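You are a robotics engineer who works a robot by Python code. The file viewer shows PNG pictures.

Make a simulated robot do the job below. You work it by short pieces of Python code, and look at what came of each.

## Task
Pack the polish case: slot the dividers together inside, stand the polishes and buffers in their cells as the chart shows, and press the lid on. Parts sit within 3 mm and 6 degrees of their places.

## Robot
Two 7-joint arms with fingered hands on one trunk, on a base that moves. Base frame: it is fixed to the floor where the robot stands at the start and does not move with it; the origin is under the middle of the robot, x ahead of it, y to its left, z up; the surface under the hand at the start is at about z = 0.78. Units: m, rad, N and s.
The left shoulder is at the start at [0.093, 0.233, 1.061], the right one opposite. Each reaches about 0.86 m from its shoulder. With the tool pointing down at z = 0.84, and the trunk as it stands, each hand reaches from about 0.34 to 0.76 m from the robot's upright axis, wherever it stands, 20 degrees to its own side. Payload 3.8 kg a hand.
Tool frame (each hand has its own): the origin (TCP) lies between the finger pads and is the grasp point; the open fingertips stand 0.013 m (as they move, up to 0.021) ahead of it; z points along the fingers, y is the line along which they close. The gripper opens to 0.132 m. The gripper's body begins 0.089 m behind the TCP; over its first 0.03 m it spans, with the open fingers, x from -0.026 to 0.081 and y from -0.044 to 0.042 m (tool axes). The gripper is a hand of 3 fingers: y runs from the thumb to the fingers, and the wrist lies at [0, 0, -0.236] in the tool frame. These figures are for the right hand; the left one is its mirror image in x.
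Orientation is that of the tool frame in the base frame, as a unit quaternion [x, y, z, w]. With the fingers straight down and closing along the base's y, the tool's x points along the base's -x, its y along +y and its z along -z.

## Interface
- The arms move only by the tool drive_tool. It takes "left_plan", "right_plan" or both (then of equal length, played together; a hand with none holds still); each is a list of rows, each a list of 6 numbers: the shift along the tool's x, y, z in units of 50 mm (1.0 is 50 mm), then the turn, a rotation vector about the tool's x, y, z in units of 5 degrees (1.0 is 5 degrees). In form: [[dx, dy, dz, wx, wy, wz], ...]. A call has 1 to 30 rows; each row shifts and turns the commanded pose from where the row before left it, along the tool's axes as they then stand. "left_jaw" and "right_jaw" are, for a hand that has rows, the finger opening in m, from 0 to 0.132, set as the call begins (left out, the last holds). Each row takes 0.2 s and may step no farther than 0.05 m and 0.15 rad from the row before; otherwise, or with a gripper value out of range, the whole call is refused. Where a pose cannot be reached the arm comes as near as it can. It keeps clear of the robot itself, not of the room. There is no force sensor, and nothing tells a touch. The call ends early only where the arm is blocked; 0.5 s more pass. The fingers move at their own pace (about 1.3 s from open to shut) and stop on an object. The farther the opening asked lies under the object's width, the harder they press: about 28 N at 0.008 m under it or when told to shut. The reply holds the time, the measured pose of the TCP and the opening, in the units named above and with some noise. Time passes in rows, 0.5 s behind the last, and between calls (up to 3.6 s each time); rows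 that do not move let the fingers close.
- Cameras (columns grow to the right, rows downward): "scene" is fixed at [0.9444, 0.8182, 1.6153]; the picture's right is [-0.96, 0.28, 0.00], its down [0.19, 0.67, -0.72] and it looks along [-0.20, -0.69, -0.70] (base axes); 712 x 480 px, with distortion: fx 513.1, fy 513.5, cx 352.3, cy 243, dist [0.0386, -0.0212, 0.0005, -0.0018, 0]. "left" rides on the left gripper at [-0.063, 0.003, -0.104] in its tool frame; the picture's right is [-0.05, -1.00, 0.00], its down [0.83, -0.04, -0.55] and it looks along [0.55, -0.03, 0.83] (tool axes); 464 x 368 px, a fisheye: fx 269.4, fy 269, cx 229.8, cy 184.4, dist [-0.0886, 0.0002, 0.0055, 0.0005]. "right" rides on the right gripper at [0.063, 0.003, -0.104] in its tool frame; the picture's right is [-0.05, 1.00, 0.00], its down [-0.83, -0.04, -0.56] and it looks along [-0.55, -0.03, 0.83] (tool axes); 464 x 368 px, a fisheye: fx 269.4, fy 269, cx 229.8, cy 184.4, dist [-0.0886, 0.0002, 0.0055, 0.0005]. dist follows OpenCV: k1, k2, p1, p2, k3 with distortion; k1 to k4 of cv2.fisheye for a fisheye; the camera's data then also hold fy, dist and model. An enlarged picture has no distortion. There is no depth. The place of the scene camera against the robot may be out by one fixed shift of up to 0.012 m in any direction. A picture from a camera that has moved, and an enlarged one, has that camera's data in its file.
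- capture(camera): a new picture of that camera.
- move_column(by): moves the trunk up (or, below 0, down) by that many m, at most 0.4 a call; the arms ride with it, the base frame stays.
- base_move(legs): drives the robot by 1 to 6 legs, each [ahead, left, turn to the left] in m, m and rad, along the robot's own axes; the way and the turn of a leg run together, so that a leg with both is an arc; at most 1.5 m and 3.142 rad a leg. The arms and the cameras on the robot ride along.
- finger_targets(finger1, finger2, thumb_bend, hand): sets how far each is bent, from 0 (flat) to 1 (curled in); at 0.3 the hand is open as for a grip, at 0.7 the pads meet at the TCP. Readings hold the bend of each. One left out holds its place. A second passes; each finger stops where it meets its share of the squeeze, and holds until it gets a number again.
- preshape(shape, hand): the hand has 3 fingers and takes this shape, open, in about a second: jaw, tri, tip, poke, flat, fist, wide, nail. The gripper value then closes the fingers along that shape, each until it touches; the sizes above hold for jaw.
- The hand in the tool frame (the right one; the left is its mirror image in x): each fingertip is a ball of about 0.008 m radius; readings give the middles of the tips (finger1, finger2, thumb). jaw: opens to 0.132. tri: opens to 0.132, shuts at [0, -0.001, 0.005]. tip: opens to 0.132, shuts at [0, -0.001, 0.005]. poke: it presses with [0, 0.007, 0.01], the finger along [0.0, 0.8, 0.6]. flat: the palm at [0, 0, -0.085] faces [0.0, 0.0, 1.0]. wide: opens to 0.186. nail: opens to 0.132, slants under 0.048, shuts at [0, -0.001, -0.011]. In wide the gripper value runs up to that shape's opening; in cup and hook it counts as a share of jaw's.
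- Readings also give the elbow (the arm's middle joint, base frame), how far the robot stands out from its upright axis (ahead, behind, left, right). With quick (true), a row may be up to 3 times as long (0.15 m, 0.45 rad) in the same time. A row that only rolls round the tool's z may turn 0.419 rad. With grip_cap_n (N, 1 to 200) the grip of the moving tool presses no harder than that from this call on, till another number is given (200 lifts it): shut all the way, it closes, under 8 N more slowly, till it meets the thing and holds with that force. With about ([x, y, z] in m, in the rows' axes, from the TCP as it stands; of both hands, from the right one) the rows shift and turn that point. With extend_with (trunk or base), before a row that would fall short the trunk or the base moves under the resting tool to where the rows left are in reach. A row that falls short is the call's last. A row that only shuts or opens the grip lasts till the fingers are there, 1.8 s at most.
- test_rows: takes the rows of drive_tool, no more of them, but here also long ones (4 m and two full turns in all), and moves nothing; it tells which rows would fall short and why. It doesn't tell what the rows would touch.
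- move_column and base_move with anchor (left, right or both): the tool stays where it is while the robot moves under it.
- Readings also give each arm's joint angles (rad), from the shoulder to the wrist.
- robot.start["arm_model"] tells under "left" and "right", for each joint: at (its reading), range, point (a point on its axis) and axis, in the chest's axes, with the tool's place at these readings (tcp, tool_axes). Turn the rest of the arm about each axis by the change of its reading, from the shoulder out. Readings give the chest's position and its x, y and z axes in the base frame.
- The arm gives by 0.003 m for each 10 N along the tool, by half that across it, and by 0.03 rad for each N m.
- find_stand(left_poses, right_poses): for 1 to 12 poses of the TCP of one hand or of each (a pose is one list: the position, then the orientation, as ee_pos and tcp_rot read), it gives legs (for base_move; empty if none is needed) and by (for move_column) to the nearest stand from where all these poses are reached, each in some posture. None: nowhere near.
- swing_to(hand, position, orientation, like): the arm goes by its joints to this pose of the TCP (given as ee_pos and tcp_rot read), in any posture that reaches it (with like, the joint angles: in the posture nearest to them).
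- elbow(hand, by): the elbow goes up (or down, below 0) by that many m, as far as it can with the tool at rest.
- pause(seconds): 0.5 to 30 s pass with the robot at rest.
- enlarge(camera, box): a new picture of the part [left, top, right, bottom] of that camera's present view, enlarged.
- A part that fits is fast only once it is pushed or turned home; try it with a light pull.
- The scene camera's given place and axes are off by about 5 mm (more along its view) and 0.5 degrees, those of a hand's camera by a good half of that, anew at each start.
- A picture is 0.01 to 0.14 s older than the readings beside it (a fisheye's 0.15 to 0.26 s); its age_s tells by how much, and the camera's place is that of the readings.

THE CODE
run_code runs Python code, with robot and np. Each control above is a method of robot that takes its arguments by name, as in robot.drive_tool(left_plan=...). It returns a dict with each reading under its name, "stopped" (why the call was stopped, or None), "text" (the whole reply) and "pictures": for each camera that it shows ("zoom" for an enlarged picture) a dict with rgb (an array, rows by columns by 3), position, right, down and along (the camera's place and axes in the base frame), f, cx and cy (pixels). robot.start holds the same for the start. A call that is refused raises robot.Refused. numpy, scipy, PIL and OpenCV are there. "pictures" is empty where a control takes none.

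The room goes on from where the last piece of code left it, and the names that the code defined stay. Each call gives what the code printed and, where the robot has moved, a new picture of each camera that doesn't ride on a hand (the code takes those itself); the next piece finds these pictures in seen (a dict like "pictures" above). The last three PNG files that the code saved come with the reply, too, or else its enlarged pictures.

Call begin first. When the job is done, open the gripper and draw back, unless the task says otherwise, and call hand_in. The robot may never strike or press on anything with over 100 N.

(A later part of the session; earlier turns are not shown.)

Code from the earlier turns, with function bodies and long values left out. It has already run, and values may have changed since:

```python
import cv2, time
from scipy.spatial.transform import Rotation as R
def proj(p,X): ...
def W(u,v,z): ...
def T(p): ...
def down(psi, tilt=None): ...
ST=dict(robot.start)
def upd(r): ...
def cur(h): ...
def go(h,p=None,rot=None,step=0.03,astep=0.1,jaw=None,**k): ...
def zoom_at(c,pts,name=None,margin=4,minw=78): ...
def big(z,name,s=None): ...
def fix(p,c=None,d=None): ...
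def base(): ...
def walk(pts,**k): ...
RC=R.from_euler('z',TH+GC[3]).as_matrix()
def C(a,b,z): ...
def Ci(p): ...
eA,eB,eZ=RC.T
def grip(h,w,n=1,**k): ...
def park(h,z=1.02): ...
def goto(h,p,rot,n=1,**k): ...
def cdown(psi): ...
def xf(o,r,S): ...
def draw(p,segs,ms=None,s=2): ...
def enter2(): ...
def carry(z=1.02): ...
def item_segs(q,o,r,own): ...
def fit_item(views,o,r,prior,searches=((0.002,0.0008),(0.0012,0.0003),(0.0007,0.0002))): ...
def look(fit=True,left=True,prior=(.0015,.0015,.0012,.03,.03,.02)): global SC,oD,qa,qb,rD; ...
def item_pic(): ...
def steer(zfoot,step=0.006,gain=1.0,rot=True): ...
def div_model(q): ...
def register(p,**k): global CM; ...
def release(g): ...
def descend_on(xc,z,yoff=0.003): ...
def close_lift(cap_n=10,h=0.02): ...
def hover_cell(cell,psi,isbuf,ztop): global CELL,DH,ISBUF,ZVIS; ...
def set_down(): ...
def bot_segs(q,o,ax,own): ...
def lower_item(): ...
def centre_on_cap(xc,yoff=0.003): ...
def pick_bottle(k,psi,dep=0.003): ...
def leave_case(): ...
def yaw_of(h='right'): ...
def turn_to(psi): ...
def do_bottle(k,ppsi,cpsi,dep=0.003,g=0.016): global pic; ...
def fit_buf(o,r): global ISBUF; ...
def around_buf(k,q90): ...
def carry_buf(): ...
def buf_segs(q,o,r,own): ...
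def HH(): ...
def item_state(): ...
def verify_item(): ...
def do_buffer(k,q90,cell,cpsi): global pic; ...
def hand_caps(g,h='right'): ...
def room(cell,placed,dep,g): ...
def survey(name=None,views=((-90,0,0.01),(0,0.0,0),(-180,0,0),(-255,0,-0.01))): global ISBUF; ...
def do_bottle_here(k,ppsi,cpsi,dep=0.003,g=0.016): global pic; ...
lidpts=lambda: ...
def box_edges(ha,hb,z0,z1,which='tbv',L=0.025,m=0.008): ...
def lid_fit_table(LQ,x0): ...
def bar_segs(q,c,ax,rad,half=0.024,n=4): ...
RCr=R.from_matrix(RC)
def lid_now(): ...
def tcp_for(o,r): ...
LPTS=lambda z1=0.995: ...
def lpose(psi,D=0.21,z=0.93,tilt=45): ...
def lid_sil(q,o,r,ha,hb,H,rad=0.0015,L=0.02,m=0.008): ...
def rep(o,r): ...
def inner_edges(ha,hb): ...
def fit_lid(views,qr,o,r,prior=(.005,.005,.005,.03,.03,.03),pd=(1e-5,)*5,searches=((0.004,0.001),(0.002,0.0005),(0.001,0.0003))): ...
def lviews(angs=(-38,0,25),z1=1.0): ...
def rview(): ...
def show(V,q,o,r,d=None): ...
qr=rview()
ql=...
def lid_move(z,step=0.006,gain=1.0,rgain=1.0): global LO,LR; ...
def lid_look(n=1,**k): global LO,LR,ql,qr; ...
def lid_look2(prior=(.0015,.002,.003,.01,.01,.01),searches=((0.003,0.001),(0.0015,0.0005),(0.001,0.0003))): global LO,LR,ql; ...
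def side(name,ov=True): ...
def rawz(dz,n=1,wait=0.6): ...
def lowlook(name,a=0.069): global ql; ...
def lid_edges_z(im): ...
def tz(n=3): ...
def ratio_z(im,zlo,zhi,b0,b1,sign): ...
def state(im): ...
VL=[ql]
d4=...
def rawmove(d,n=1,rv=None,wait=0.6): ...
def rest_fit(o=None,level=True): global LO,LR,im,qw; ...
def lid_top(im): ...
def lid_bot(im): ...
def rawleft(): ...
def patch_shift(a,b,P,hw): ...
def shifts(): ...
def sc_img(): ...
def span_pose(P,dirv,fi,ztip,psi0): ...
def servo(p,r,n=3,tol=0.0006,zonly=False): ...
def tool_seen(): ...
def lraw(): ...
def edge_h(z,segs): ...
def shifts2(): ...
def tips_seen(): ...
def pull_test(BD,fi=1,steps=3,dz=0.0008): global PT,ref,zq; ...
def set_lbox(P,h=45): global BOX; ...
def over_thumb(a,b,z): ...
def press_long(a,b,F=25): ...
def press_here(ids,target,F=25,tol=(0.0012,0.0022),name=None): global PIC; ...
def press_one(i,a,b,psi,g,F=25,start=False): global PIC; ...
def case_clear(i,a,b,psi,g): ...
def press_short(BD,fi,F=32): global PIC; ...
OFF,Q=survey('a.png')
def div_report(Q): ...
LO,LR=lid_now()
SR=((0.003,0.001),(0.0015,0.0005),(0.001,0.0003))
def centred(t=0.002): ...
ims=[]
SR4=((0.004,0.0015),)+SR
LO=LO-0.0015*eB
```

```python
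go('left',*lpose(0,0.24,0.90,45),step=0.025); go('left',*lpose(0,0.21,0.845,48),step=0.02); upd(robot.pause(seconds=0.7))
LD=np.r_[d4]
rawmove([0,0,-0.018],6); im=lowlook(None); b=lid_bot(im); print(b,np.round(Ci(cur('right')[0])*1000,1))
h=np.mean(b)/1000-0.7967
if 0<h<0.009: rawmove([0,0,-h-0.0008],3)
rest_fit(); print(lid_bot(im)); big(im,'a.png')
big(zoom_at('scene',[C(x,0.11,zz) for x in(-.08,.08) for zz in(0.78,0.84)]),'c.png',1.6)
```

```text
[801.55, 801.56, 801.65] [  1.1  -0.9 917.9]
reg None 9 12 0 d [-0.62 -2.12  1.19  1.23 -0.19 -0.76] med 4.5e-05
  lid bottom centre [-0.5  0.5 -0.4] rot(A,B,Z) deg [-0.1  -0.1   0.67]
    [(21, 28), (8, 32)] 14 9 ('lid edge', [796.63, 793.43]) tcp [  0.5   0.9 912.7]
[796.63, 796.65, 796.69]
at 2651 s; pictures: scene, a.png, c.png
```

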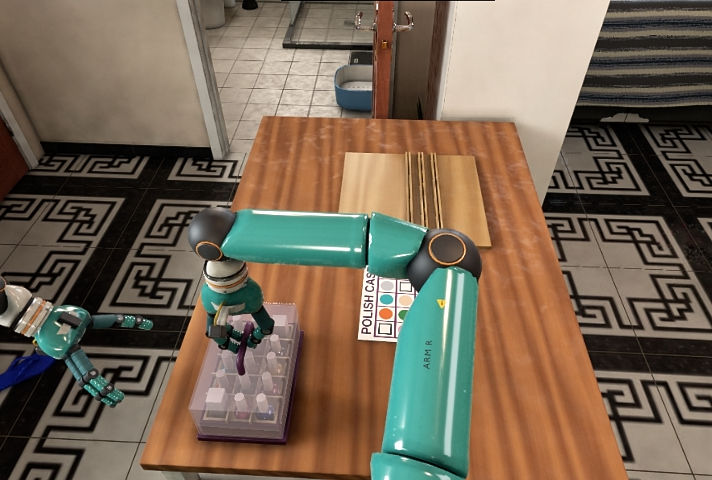

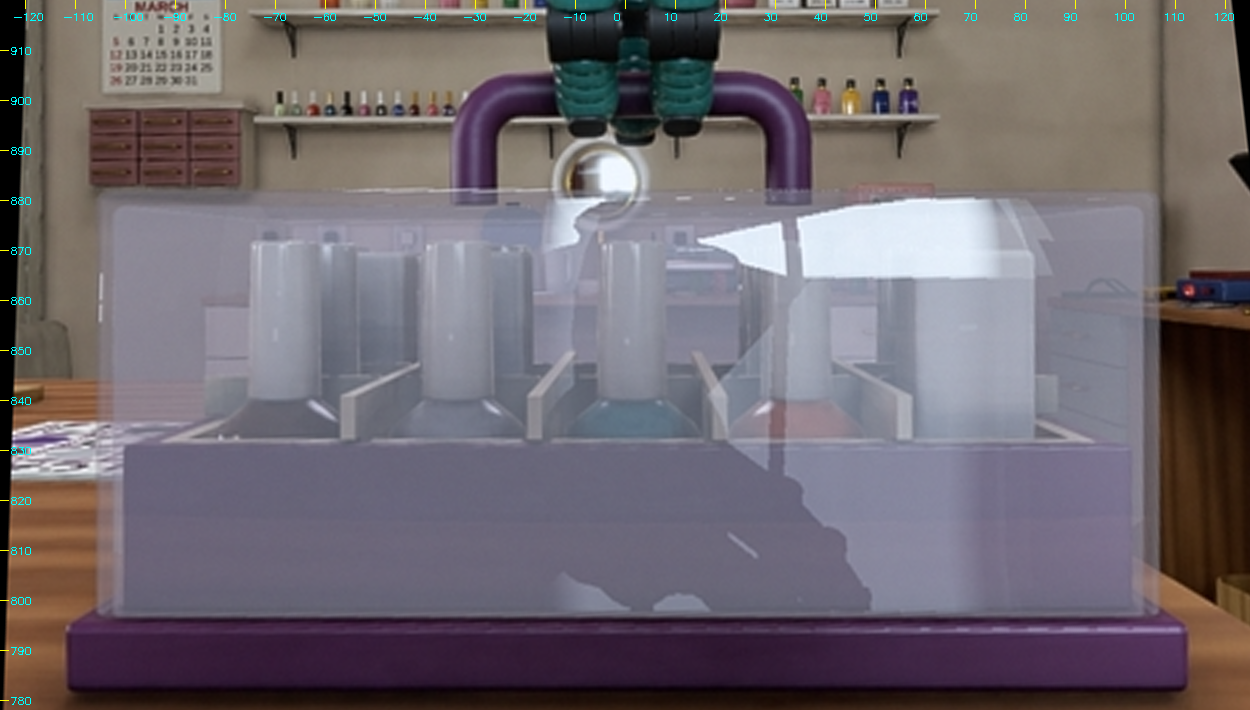

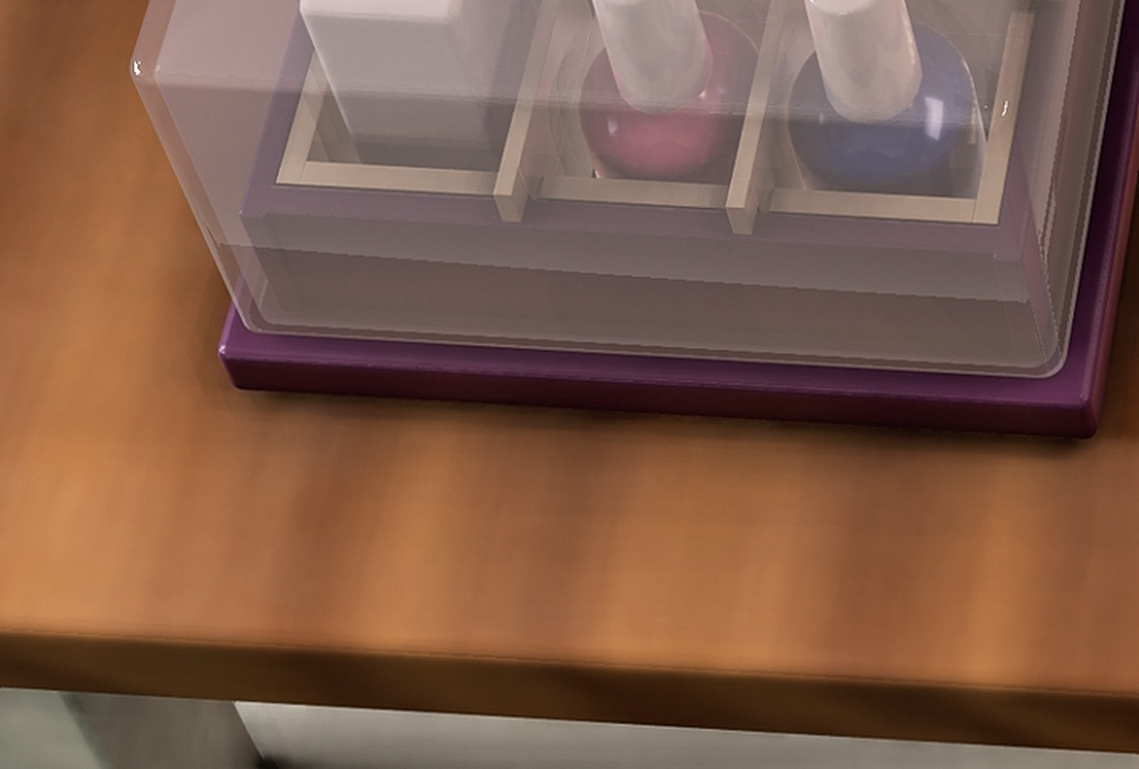

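```python
def multi_fit():
    global VL,LO,LR
    lowlook(None); VL=[ql]
    go('left',*lpose(0,0.24,0.90,45),step=0.025)
    for a in (25,-22):
        go('left',*lpose(a,0.25,0.90,42),step=0.025); upd(robot.pause(seconds=0.6))
        VL.append(register(fix(zoom_at('left',LPTS(0.89))),dots=False))
    qw=register(fix(robot.enlarge(camera='right',box=[70,0,390,300])['pictures']['zoom'],'right'),dots=False)
    for V in (VL,VL+[qw]):
        LO,LR,_,sc=fit_lid(V,[],C(0,0,0.7962),RCr,prior=(.003,.003,.0003,.001,.001,.03),searches=SR); rep(LO,LR); print('   ',sc,[v['n'] for v in V])
    go('left',*lpose(0,0.24,0.90,45),step=0.025); go('left',*lpose(0,0.21,0.845,48),step=0.02); upd(robot.pause(seconds=0.7))
    ims=[cv2.resize(draw(v,xf(LO,LR,lid_sil(v,LO,LR,*LD[:4])[0]),None,2)[::-1,::-1].copy(),(760,760)) for v in VL]
    big(np.hstack(ims[1:]),'a.png'); big(draw(qw,xf(LO,LR,lid_sil(qw,LO,LR,*LD[:4])[0]),None,2),'b.png')
multi_fit()
```

```text
lid bottom centre [0.9 0.5 0. ] rot(A,B,Z) deg [ 0.03 -0.02  0.15]
    [(22, 28), (34, 40), (34, 40)] [15, 16, 17]
  lid bottom centre [1.2 0.5 0. ] rot(A,B,Z) deg [ 0.03 -0.03  0.28]
    [(21, 28), (31, 40), (34, 40), (20, 32)] [15, 16, 17, 12]
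at 2660 s; pictures: scene, a.png, b.png
```

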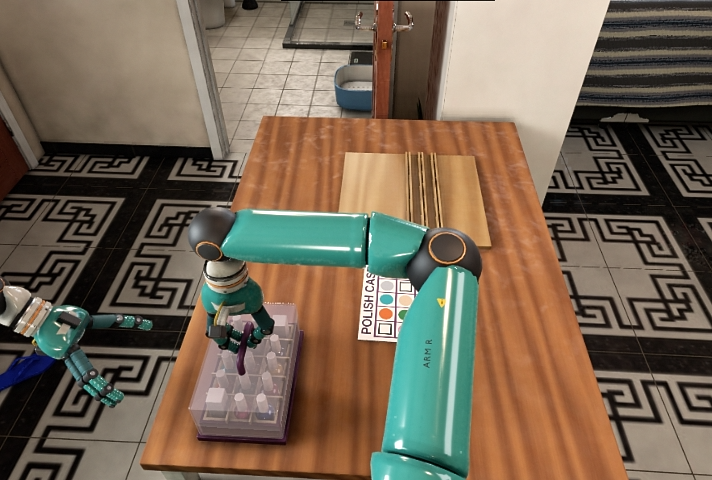

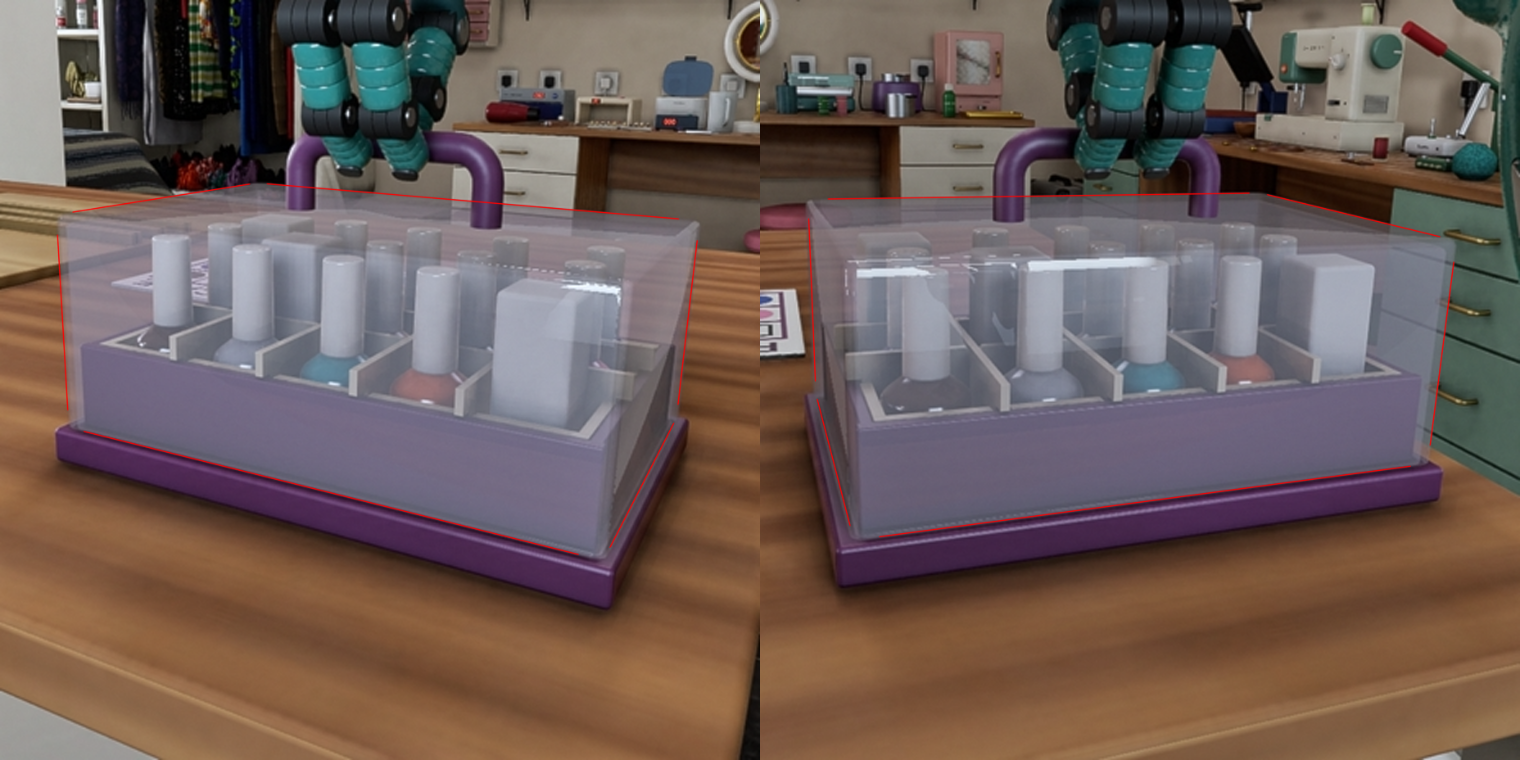

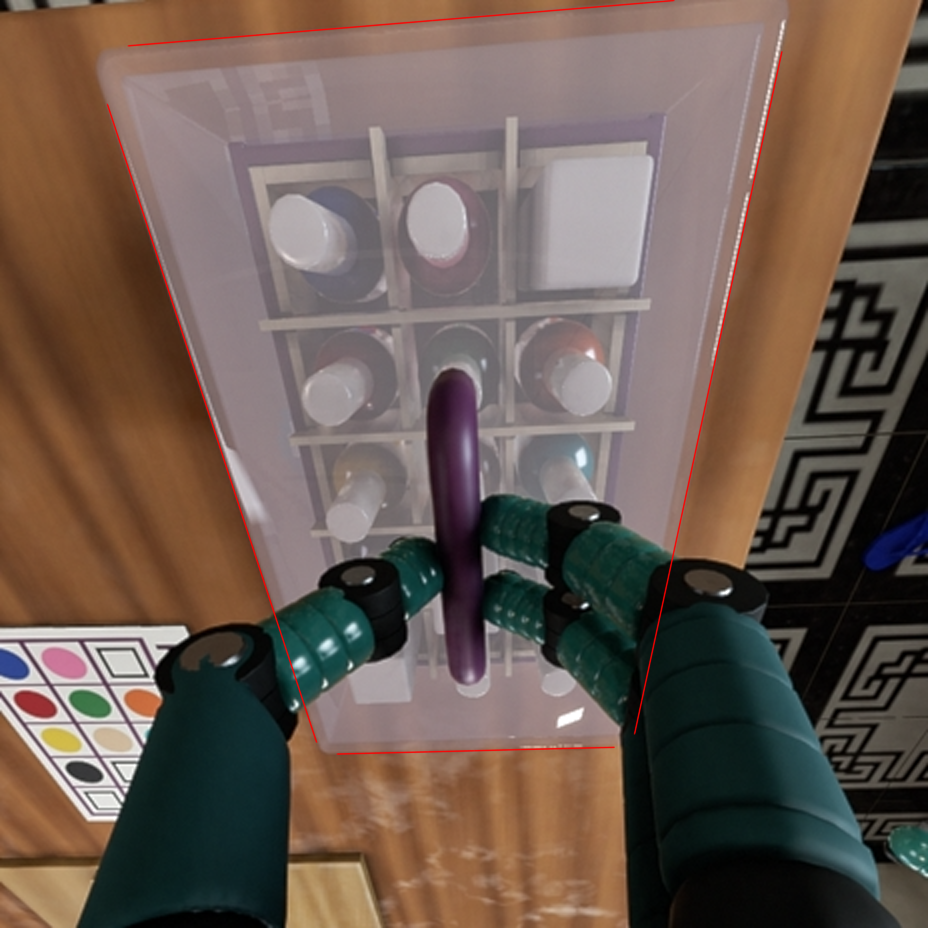

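```python
def sc_end(): return fix(zoom_at('scene',[C(x,0.11,zz) for x in(-.08,.08) for zz in(0.78,0.84)]),'scene')
S0=sc_end()
def sc_shift():
    s=sc_end(); a=S0['rgb'].astype(np.float32).mean(2); b=s['rgb'].astype(np.float32).mean(2)
    def sh(y0,y1,x0,x1,axis):
        A=a[y0:y1,x0:x1]; offs=np.arange(-12,12.01,0.1); e=[]
        for o in offs:
            M=np.float32([[1,0,-o if axis==0 else 0],[0,1,-o if axis==1 else 0]]); B=cv2.warpAffine(b,M,b.shape[::-1])[y0:y1,x0:x1]; e.append(((A-A.mean()-B+B.mean())**2).mean())
        return offs[np.argmin(e)]
    P=C(0.069,0.107,0.85); J=np.array([proj(S0,P+d*0.001)[0]-proj(S0,P)[0] for d in(eA,eB)]).T
    dx=sh(85,125,92,122,0); dy=sh(203,222,300,400,1)
    # left edge runs with slope; take out the part of dx that comes from dy
    v=proj(S0,P+[0,0,-0.01])[0]-proj(S0,P)[0]; dx2=dx+dy*v[0]/v[1]
    return np.round(np.linalg.solve(J,[dx2,dy]),2),s
est=np.array([1.0,0.5])
for k in range(4):
    rawmove([0,0,0.0028],2); rawmove(-RC@np.r_[est/1000,0]*0.9); rawmove([0,0,-0.0028],2)
    d,s=sc_shift(); est=np.array([1.0,0.5])+d; im=lowlook(None); print(d,'-> offset',est,lid_bot(im))
    if np.linalg.norm(est)<0.55: break
big(s,'c.png',1.6)
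```

```text
[-0.98 -0.62] -> offset [ 0.02 -0.12] [796.75, 796.94, 797.17]
at 2664 s; pictures: scene, c.png
```

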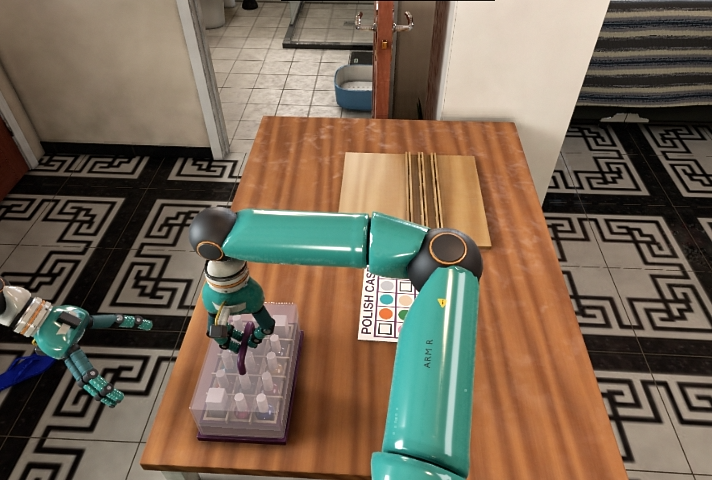

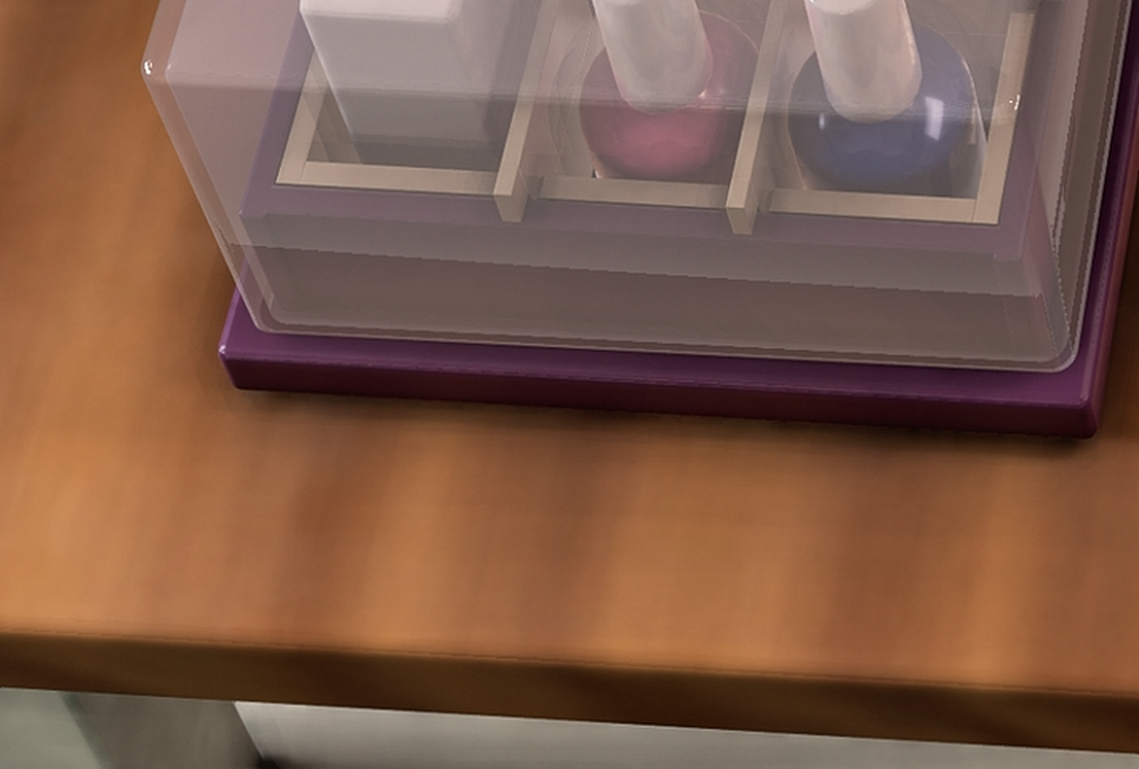

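```python
rawmove([0,0,-0.0012],1); multi_fit(); im=lowlook(None); print(lid_bot(im)); big(sc_end(),'c.png',1.6)
```

```text
lid bottom centre [-0.1  0.  -0.1] rot(A,B,Z) deg [ 0.03 -0.05  0.34]
    [(24, 28), (36, 40), (32, 40)] [15, 17, 17]
  lid bottom centre [ 0.2 -0.1 -0.1] rot(A,B,Z) deg [ 0.04 -0.07  0.34]
    [(23, 28), (33, 40), (33, 40), (19, 32)] [15, 17, 17, 12]
[796.79, 796.97, 797.18]
at 2674 s; pictures: scene, a.png, b.png, c.png
```

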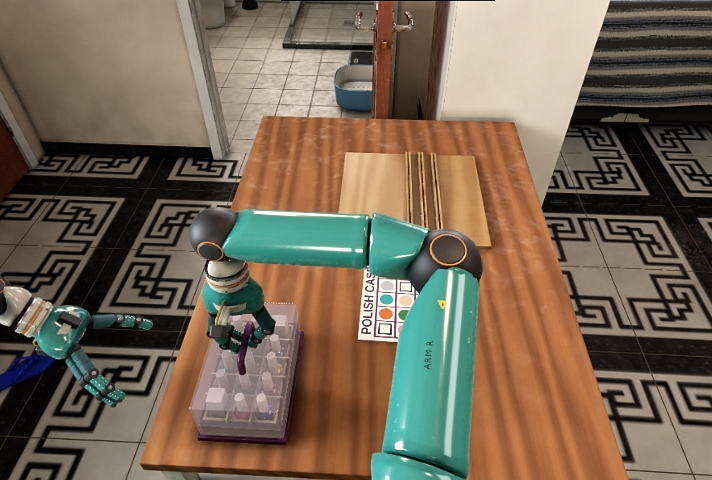

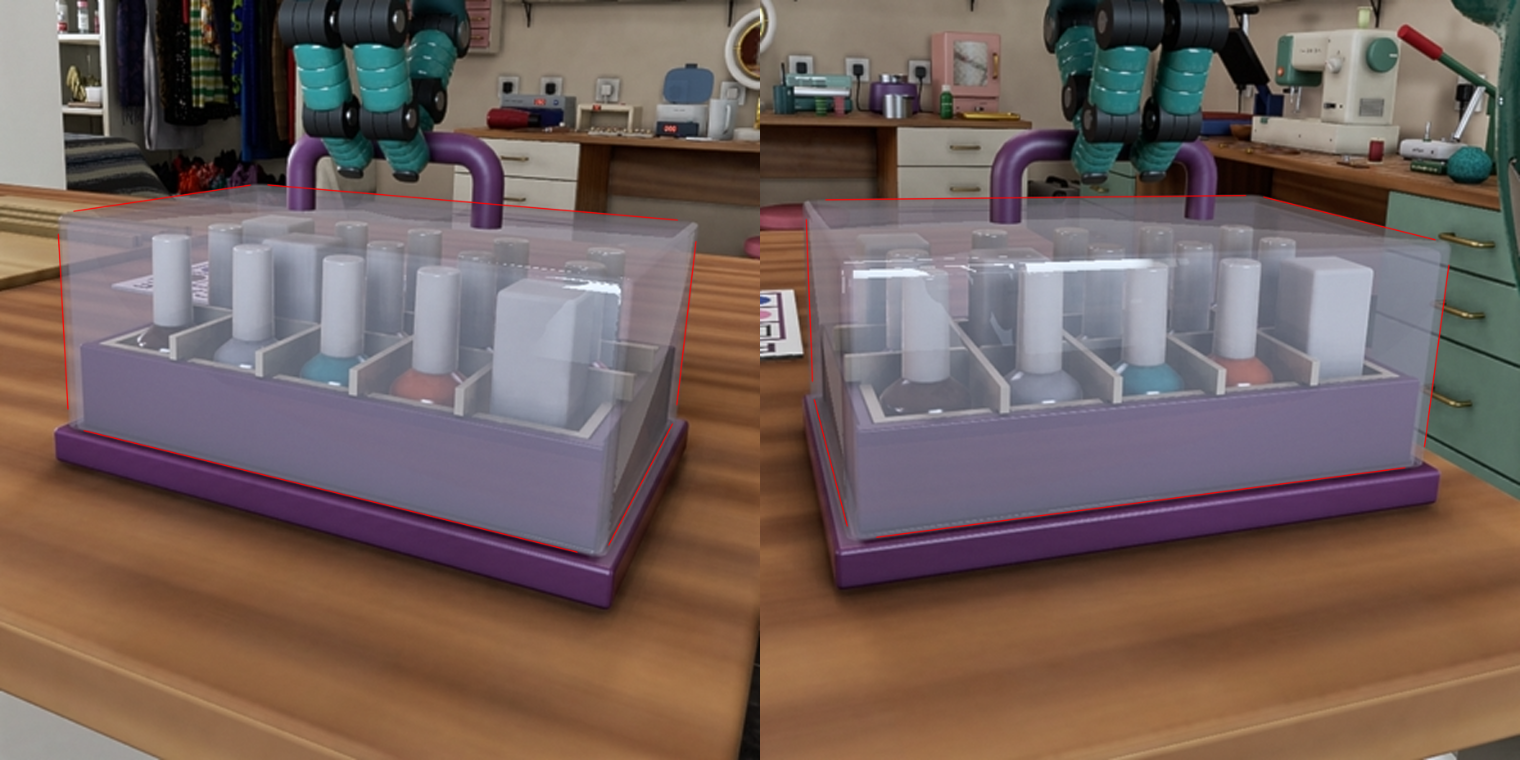

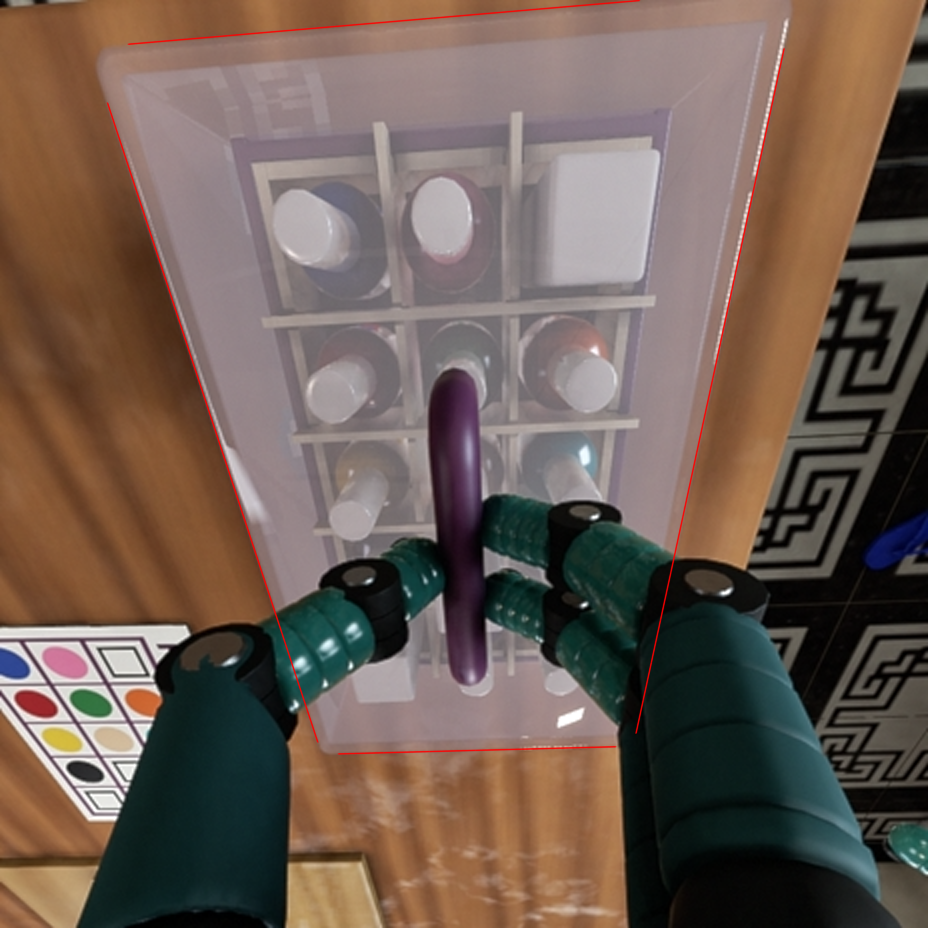

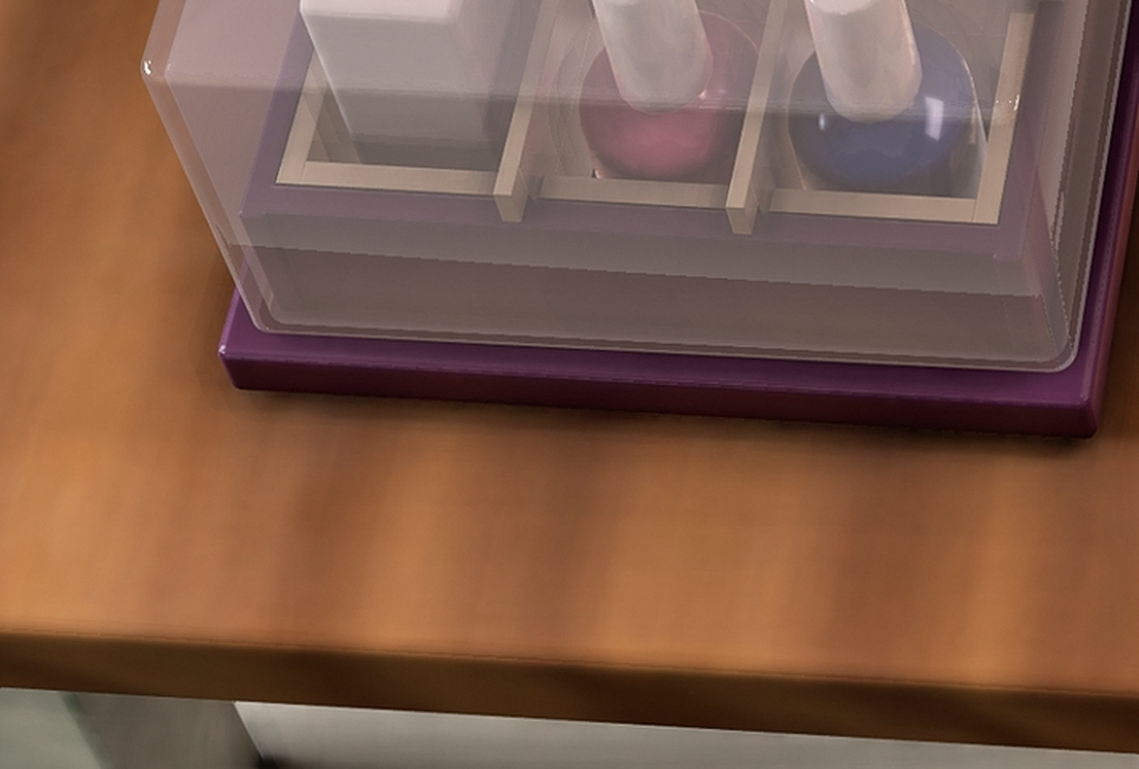

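```python
grip('right',0.02,2); grip('right',0.10,2,grip_cap_n=200); upd(robot.pause(seconds=0.5))
S0=sc_end()
p,r=cur('right'); rawmove(C(0,0,0.901)-p,3,rv=(cdown(-90)*r.inv()).as_rotvec())
zc=tz(2); print(np.round(Ci(cur('right')[0])*1000,1),ST['right_fingertips']); hist=[]
for k in range(8):
    d=-0.003; res=rawz(d,n=2,wait=0.5); zc+=d; hist.append(d); p,r=cur('right'); f=(p[2]-zc)/0.0003
    print('F~%.0f'%f,np.round(Ci(p)*1000,1),ST['right_fingertips'])
    if f>46 or res.get('stopped'): break
upd(robot.pause(seconds=1.0))
im=lowlook('a.png'); print(lid_bot(im)); d,s=sc_shift(); print('lid shift',d)
rawz(-sum(hist)+0.006,n=8)
im2=lowlook(None); print(lid_bot(im2)); d,s=sc_shift(); print('lid shift',d); big(s,'c.png',1.6)
```

```text
[ -0.5  -2.1 902.8] [[0.0118, 0.0566, 0.0065], [-0.0114, 0.0573, 0.0058], [0.0001, -0.0587, 0.0038]]
F~-2 [ -0.4  -1.3 899.2] [[0.0118, 0.0566, 0.0065], [-0.0114, 0.0573, 0.0058], [0.0001, -0.0587, 0.0038]]
F~0 [ -0.7  -2.7 896.8] [[0.0118, 0.0566, 0.0065], [-0.0114, 0.0573, 0.0058], [0.0001, -0.0587, 0.0038]]
F~7 [  0.4  -2.3 895.8] [[0.0128, 0.058, 0.005], [-0.0118, 0.0576, 0.0051], [0.0001, -0.0587, 0.0038]]
F~17 [  0.5  -2.3 896. ] [[0.0125, 0.0566, 0.0045], [-0.0118, 0.0576, 0.0051], [0.0, -0.0602, 0.0043]]
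F~27 [  0.5  -2.3 896. ] [[0.0125, 0.0566, 0.0045], [-0.0118, 0.0576, 0.0051], [-0.0005, -0.059, 0.0039]]
F~31 [  0.6  -1.7 894.2] [[0.0122, 0.0604, 0.0054], [-0.0118, 0.0576, 0.0051], [0.0006, -0.0595, 0.0031]]
F~42 [  0.7  -1.6 894.5] [[0.0118, 0.0585, 0.0047], [-0.0118, 0.0576, 0.0051], [0.0006, -0.0595, 0.0031]]
F~57 [  0.7  -1.  895.9] [[0.0116, 0.0578, 0.0054], [-0.0126, 0.057, 0.0047], [0.0006, -0.0595, 0.0031]]
[796.76, 796.96, 797.21]
lid shift [0.03 0.  ]
[796.59, 796.76, 796.98]
lid shift [0.03 0.  ]
at 2694 s; pictures: scene, a.png, c.png
```

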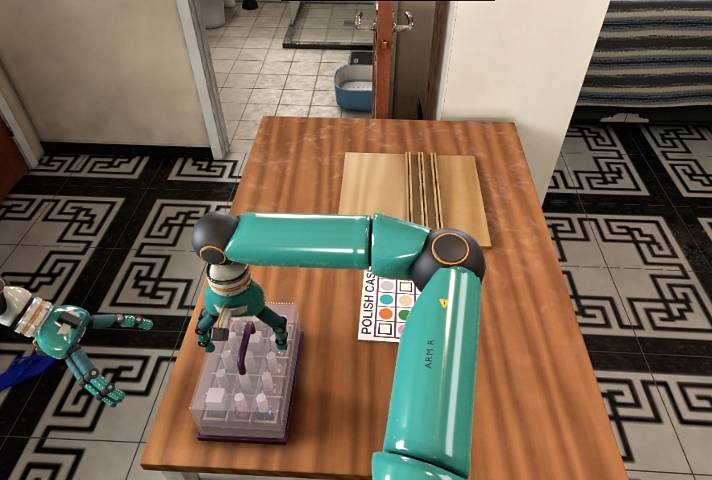

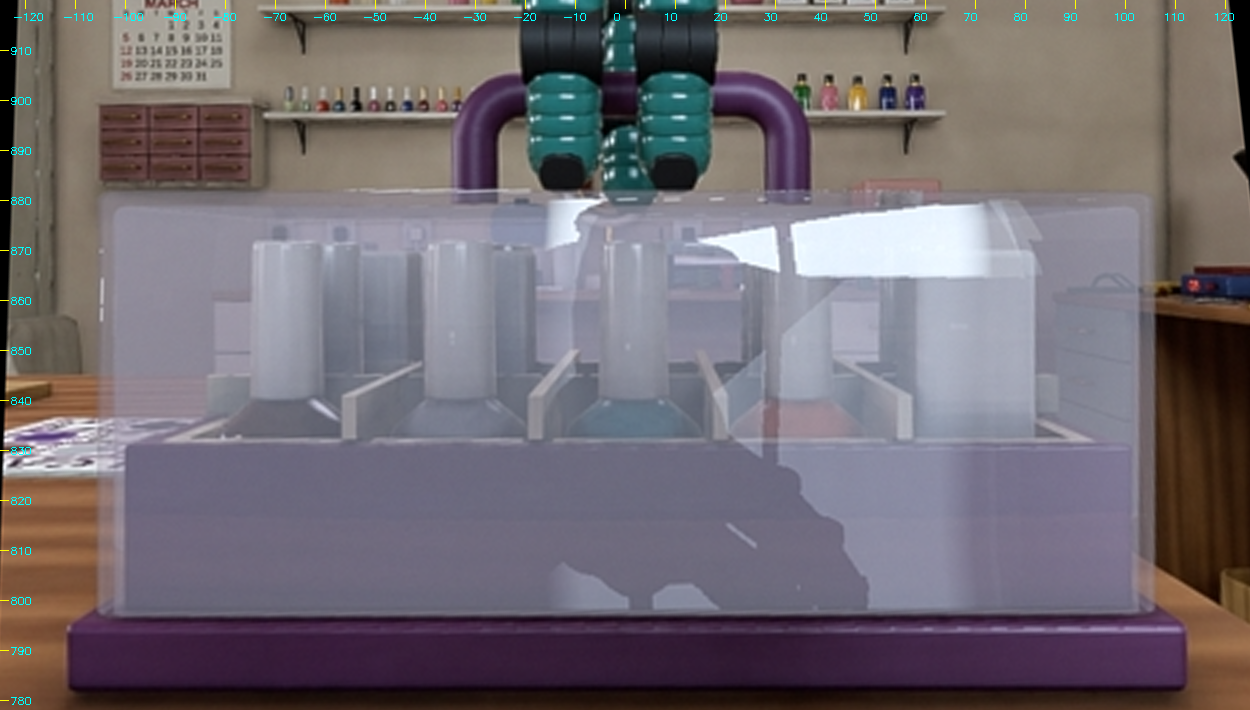

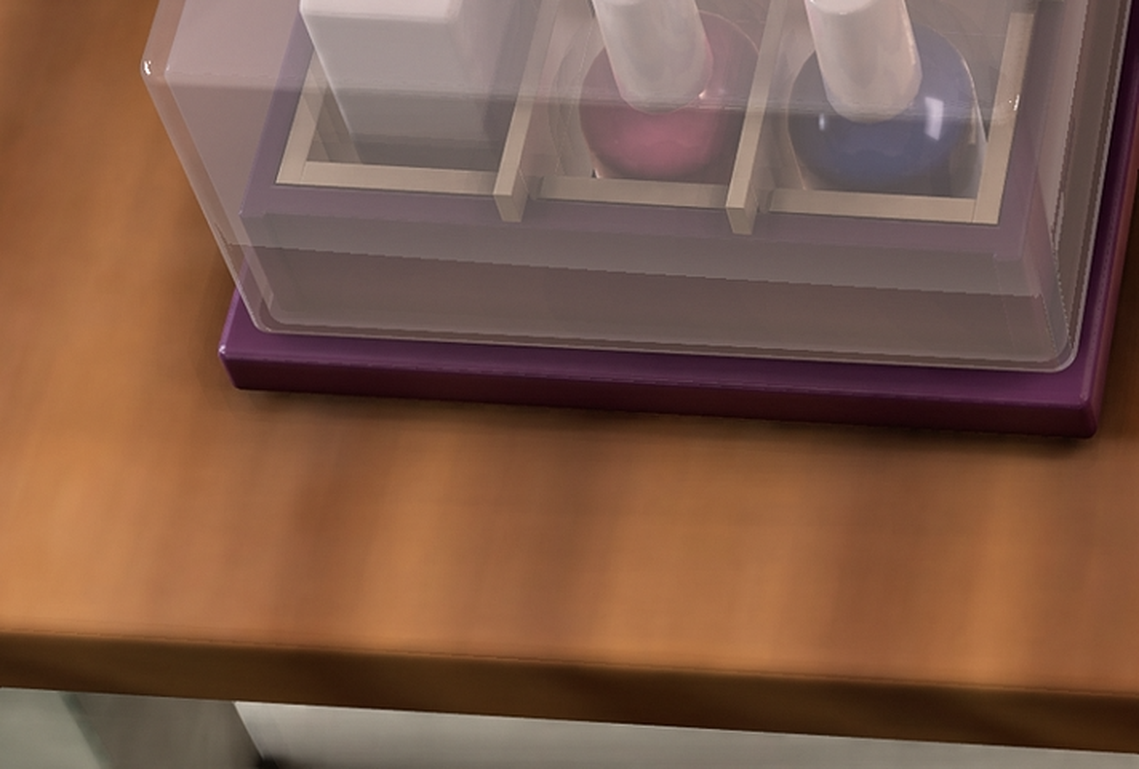

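```python
rawz(0.004,n=2); grip('right',0.035,2)
goto('right',C(0,0.0003,0.9125),cdown(-90),n=2,step=0.003); zn=tz(3); print(np.round(Ci(cur('right')[0])*1000,1))
grip('right',0.0,3,grip_cap_n=15); upd(robot.pause(seconds=0.5)); print(ST['right_finger_gap'],np.round(Ci(cur('right')[0])*1000,1))
p_=robot.capture(camera='left')['pictures']['left']; uv=proj(fix(p_,'left'),[C(x,y,zz) for x in(-.07,.075) for y in(-.115,.115) for zz in(0.775,0.99)])
BOX=[int(x) for x in np.r_[np.maximum(uv.min(0)-3,0),np.minimum(uv.max(0)+3,[464,368])]]
zq=fix(robot.enlarge(camera='left',box=BOX)['pictures']['zoom'],'left'); ref=zq['rgb'].astype(np.float32).mean(2)
PT={'knuckle':(C(0.045,0,0.955),(25,14)),'tips':(C(0.012,0.001,0.905),(25,10)),'bar':(C(0,0.03,0.912),(12,10)),'foot-':(C(0.073,-0.08,0.785),(30,7)),'foot+':(C(0.073,0.08,0.785),(30,7))}
c2=0
for i in range(2):
    rawz(0.0013); c2+=0.0013; s=shifts(); im=lowlook(None); print('cmd',round(c2,4),s,lid_bot(im),ST['right_finger_gap'])
    if abs(s['bar'])>0.7: break
big(im,'a.png')
rawz(-c2,n=2); s=shifts(); print('back',s)
```

```text
[ -1.2   0.3 912.2]
0.0066 [ -0.2   2.5 912.2]
cmd 0.0013 {'knuckle': 0.21, 'tips': 0.13, 'bar': 0.07, 'foot-': 0.07, 'foot+': 0.06} [796.65, 796.76, 796.96] 0.0066
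cmd 0.0026 {'knuckle': 0.48, 'tips': 0.35, 'bar': 0.11, 'foot-': 0.1, 'foot+': 0.08} [796.65, 796.76, 796.96] 0.0066
back {'knuckle': 0.17, 'tips': 0.09, 'bar': 0.12, 'foot-': 0.13, 'foot+': 0.11}
at 2705 s; pictures: scene, a.png
```

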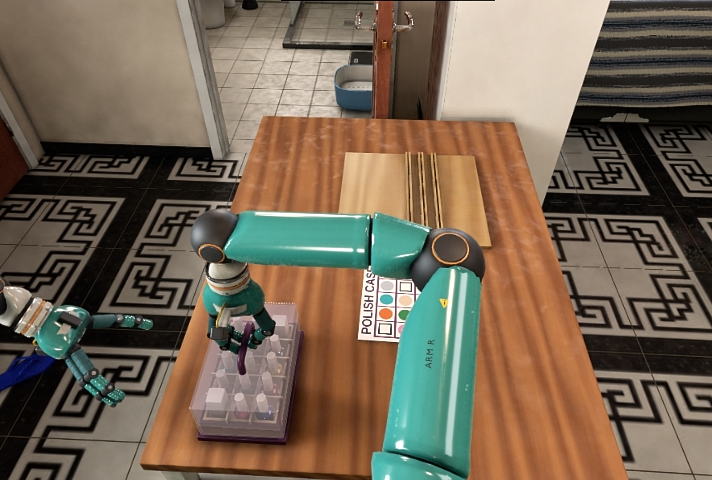

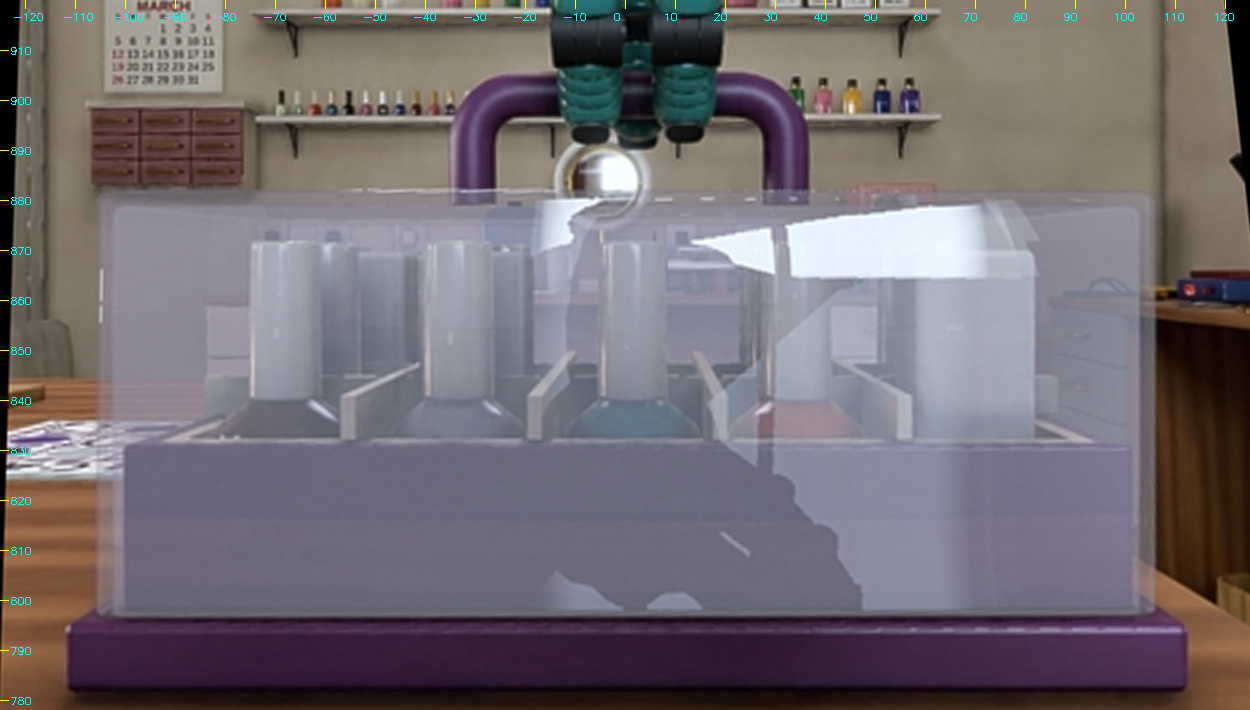

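```python
grip('right',0.02,2); grip('right',0.10,2,grip_cap_n=200); upd(robot.pause(seconds=0.5))
p,r=cur('right'); rawmove(C(0,0,0.901)-p,3,rv=(cdown(-90)*r.inv()).as_rotvec())
zc=tz(3); tot=0
for k in range(8):
    d=max(-0.003,(0.8955-0.0155)-zc)
    if d>-0.0003: break
    res=rawz(d,n=2,wait=0.5); zc+=d; tot+=d
    if res.get('stopped'): break
print('F~%.0f'%((tz(2)-zc)/0.0003))
rawz(-tot+0.006,n=8); print(lid_bot(lowlook(None)),sc_shift()[0])
rawz(0.04,n=4); go('right',C(0,0,0.975),cdown(-90),jaw=0.132)
go('left',*lpose(0,0.24,0.92,40),step=0.025)
OFF1=OFF; OFF,Q=survey('a.png'); div_report(Q)
LO,LR,_,sc=fit_lid(Q,[],C(0,0,0.7962),RCr,prior=(.003,.003,.0003,.001,.001,.03),searches=SR); rep(LO,LR); print(sc)
```

```text
F~52
[796.71, 796.85, 797.05] [0.03 0.  ]
purple [ 1.8 -0.7 76. ] r 1.9 41 56
red [ 0.8  0.  76. ] r 0.8 48 66
green [ 1.2 -0.4 75.8] r 1.2 26 43
beige [ 1.3 -0.5 75.8] r 1.4 34 57
orange [ 0.5 -0.3 75.9] r 0.6 44 66
B2 [-0.8  0.  73. ] r 0.8 yaw 1.1 [(10, 10), (9, 10), (8, 10), (9, 10)]
B1 [ 0.6 -0.6 72.8] r 0.9 yaw -0.5 [(12, 14), (5, 10), (9, 10), (7, 10)]
black [ 0.3  1.5 75.9] r 1.5 50 65
yellow [-0.2 -1.  76. ] r 1.0 45 63
blue [ 1.6  1.1 75.8] r 1.9 42 67
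B3 [-0.4 -0.6 73. ] r 0.7 yaw -0.8 [(10, 12), (10, 12), (12, 12), (10, 12)]
pink [-1.7  1.5 75.9] r 2.3 38 54
brown [-0.  -1.1 75.9] r 1.1 44 56
grey [ 0.5 -0.1 75.9] r 0.5 41 65
teal [ 0.7  0.9 75.9] r 1.2 43 61
('L', 1) side 0.1 mm, height 0.6 mm, yaw -0.09, pitch 0.30 deg 12 13
('L', -1) side 0.1 mm, height -0.0 mm, yaw -0.06, pitch 0.26 deg 8 9
('S', -3) side 0.2 mm, height 0.1 mm, yaw -0.24, pitch 0.04 deg 9 9
('S', -1) side 0.3 mm, height 0.3 mm, yaw 0.00, pitch 0.10 deg 9 9
('S', 1) side 0.2 mm, height 0.3 mm, yaw 0.07, pitch 0.13 deg 9 9
('S', 3) side -0.1 mm, height 0.5 mm, yaw 0.29, pitch 0.35 deg 6 6
  lid bottom centre [-0.1 -0.2  0.5] rot(A,B,Z) deg [0.02 0.06 0.37]
[(22, 32), (20, 40), (18, 40), (23, 32)]
at 2746 s; pictures: scene, a.png
```

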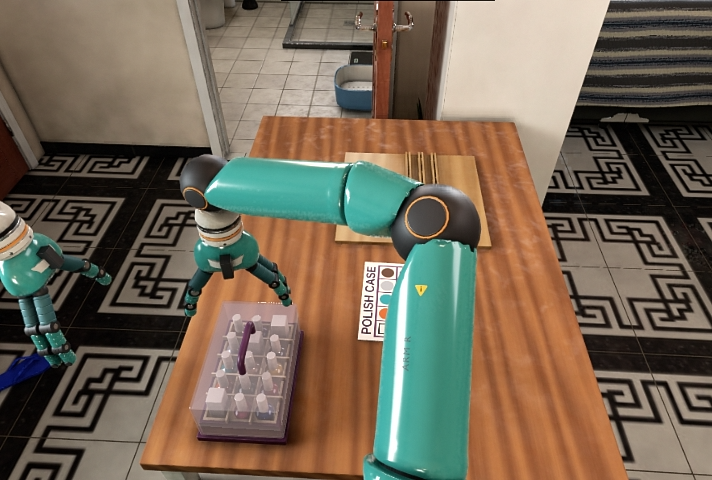

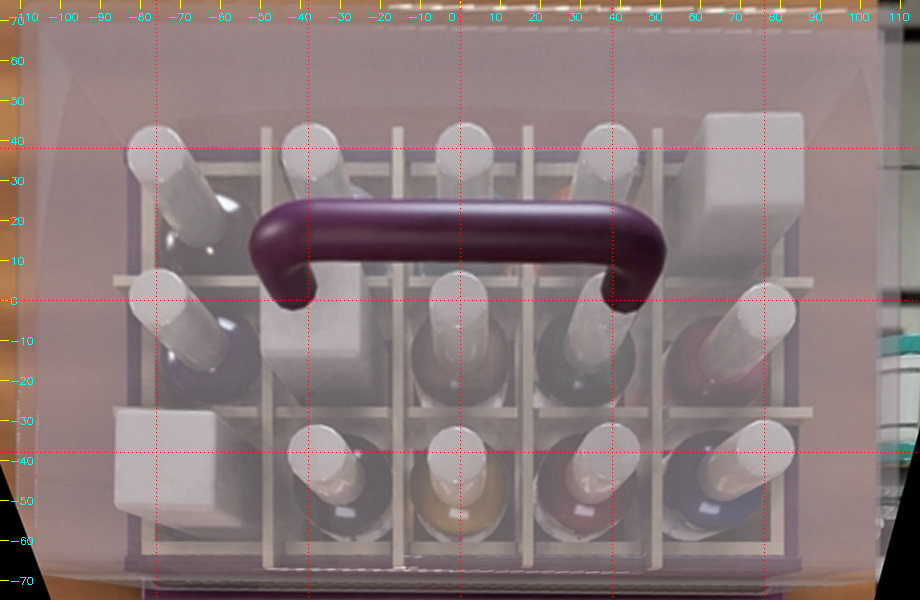

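```python
go('right',cur('right')[0]*[1,1,0]+[0,0,1.02],cur('right')[1])
go('left',W(1.04,0.64,1.0),down(0)*R.from_euler('y',15,degrees=True)); park('left')
turn_to(base()[2]-30); park('right')
r_=walk([(base()[0],1.22,-90)]); print(r_.get('stopped'))
upd(robot.pause(seconds=2))
print(T(cur('right')[0]),T(cur('left')[0]),ST['right_finger_gap'],ST['left_finger_gap'])
print(sc_shift()[0])
big(robot.enlarge(camera='scene',box=[150,230,470,470])['pictures']['zoom'],'a.png',1.6)
```

```text
base [  0.817   1.228 -89.992] t 2755.3
None
[0.642  0.8277 1.0188] [1.0708 0.8468 1.0197] 0.1311 0.1318
[ 0. -0.]
at 2757 s; pictures: scene, a.png
```

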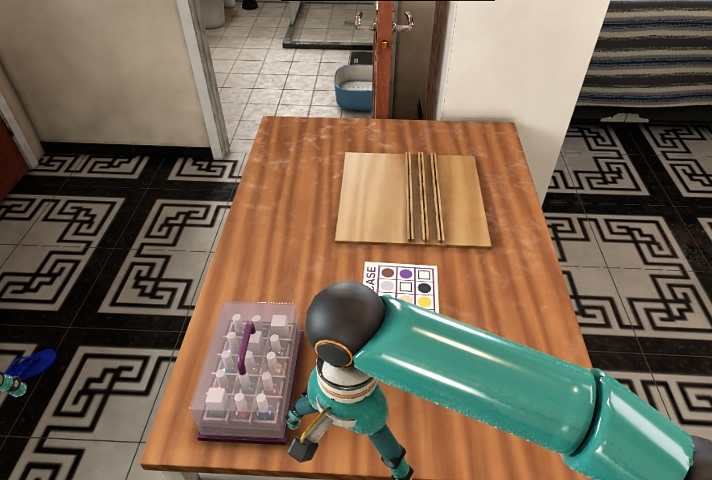

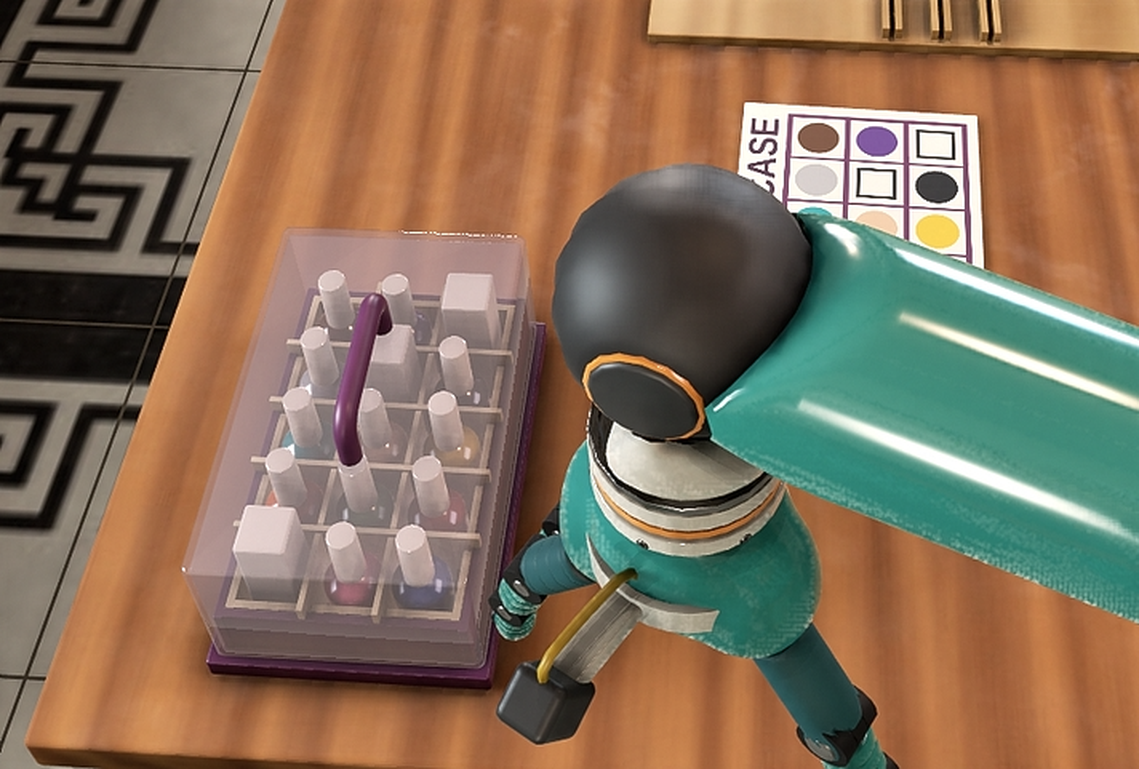

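Request:
hand_in()

```text
Handed in.
```

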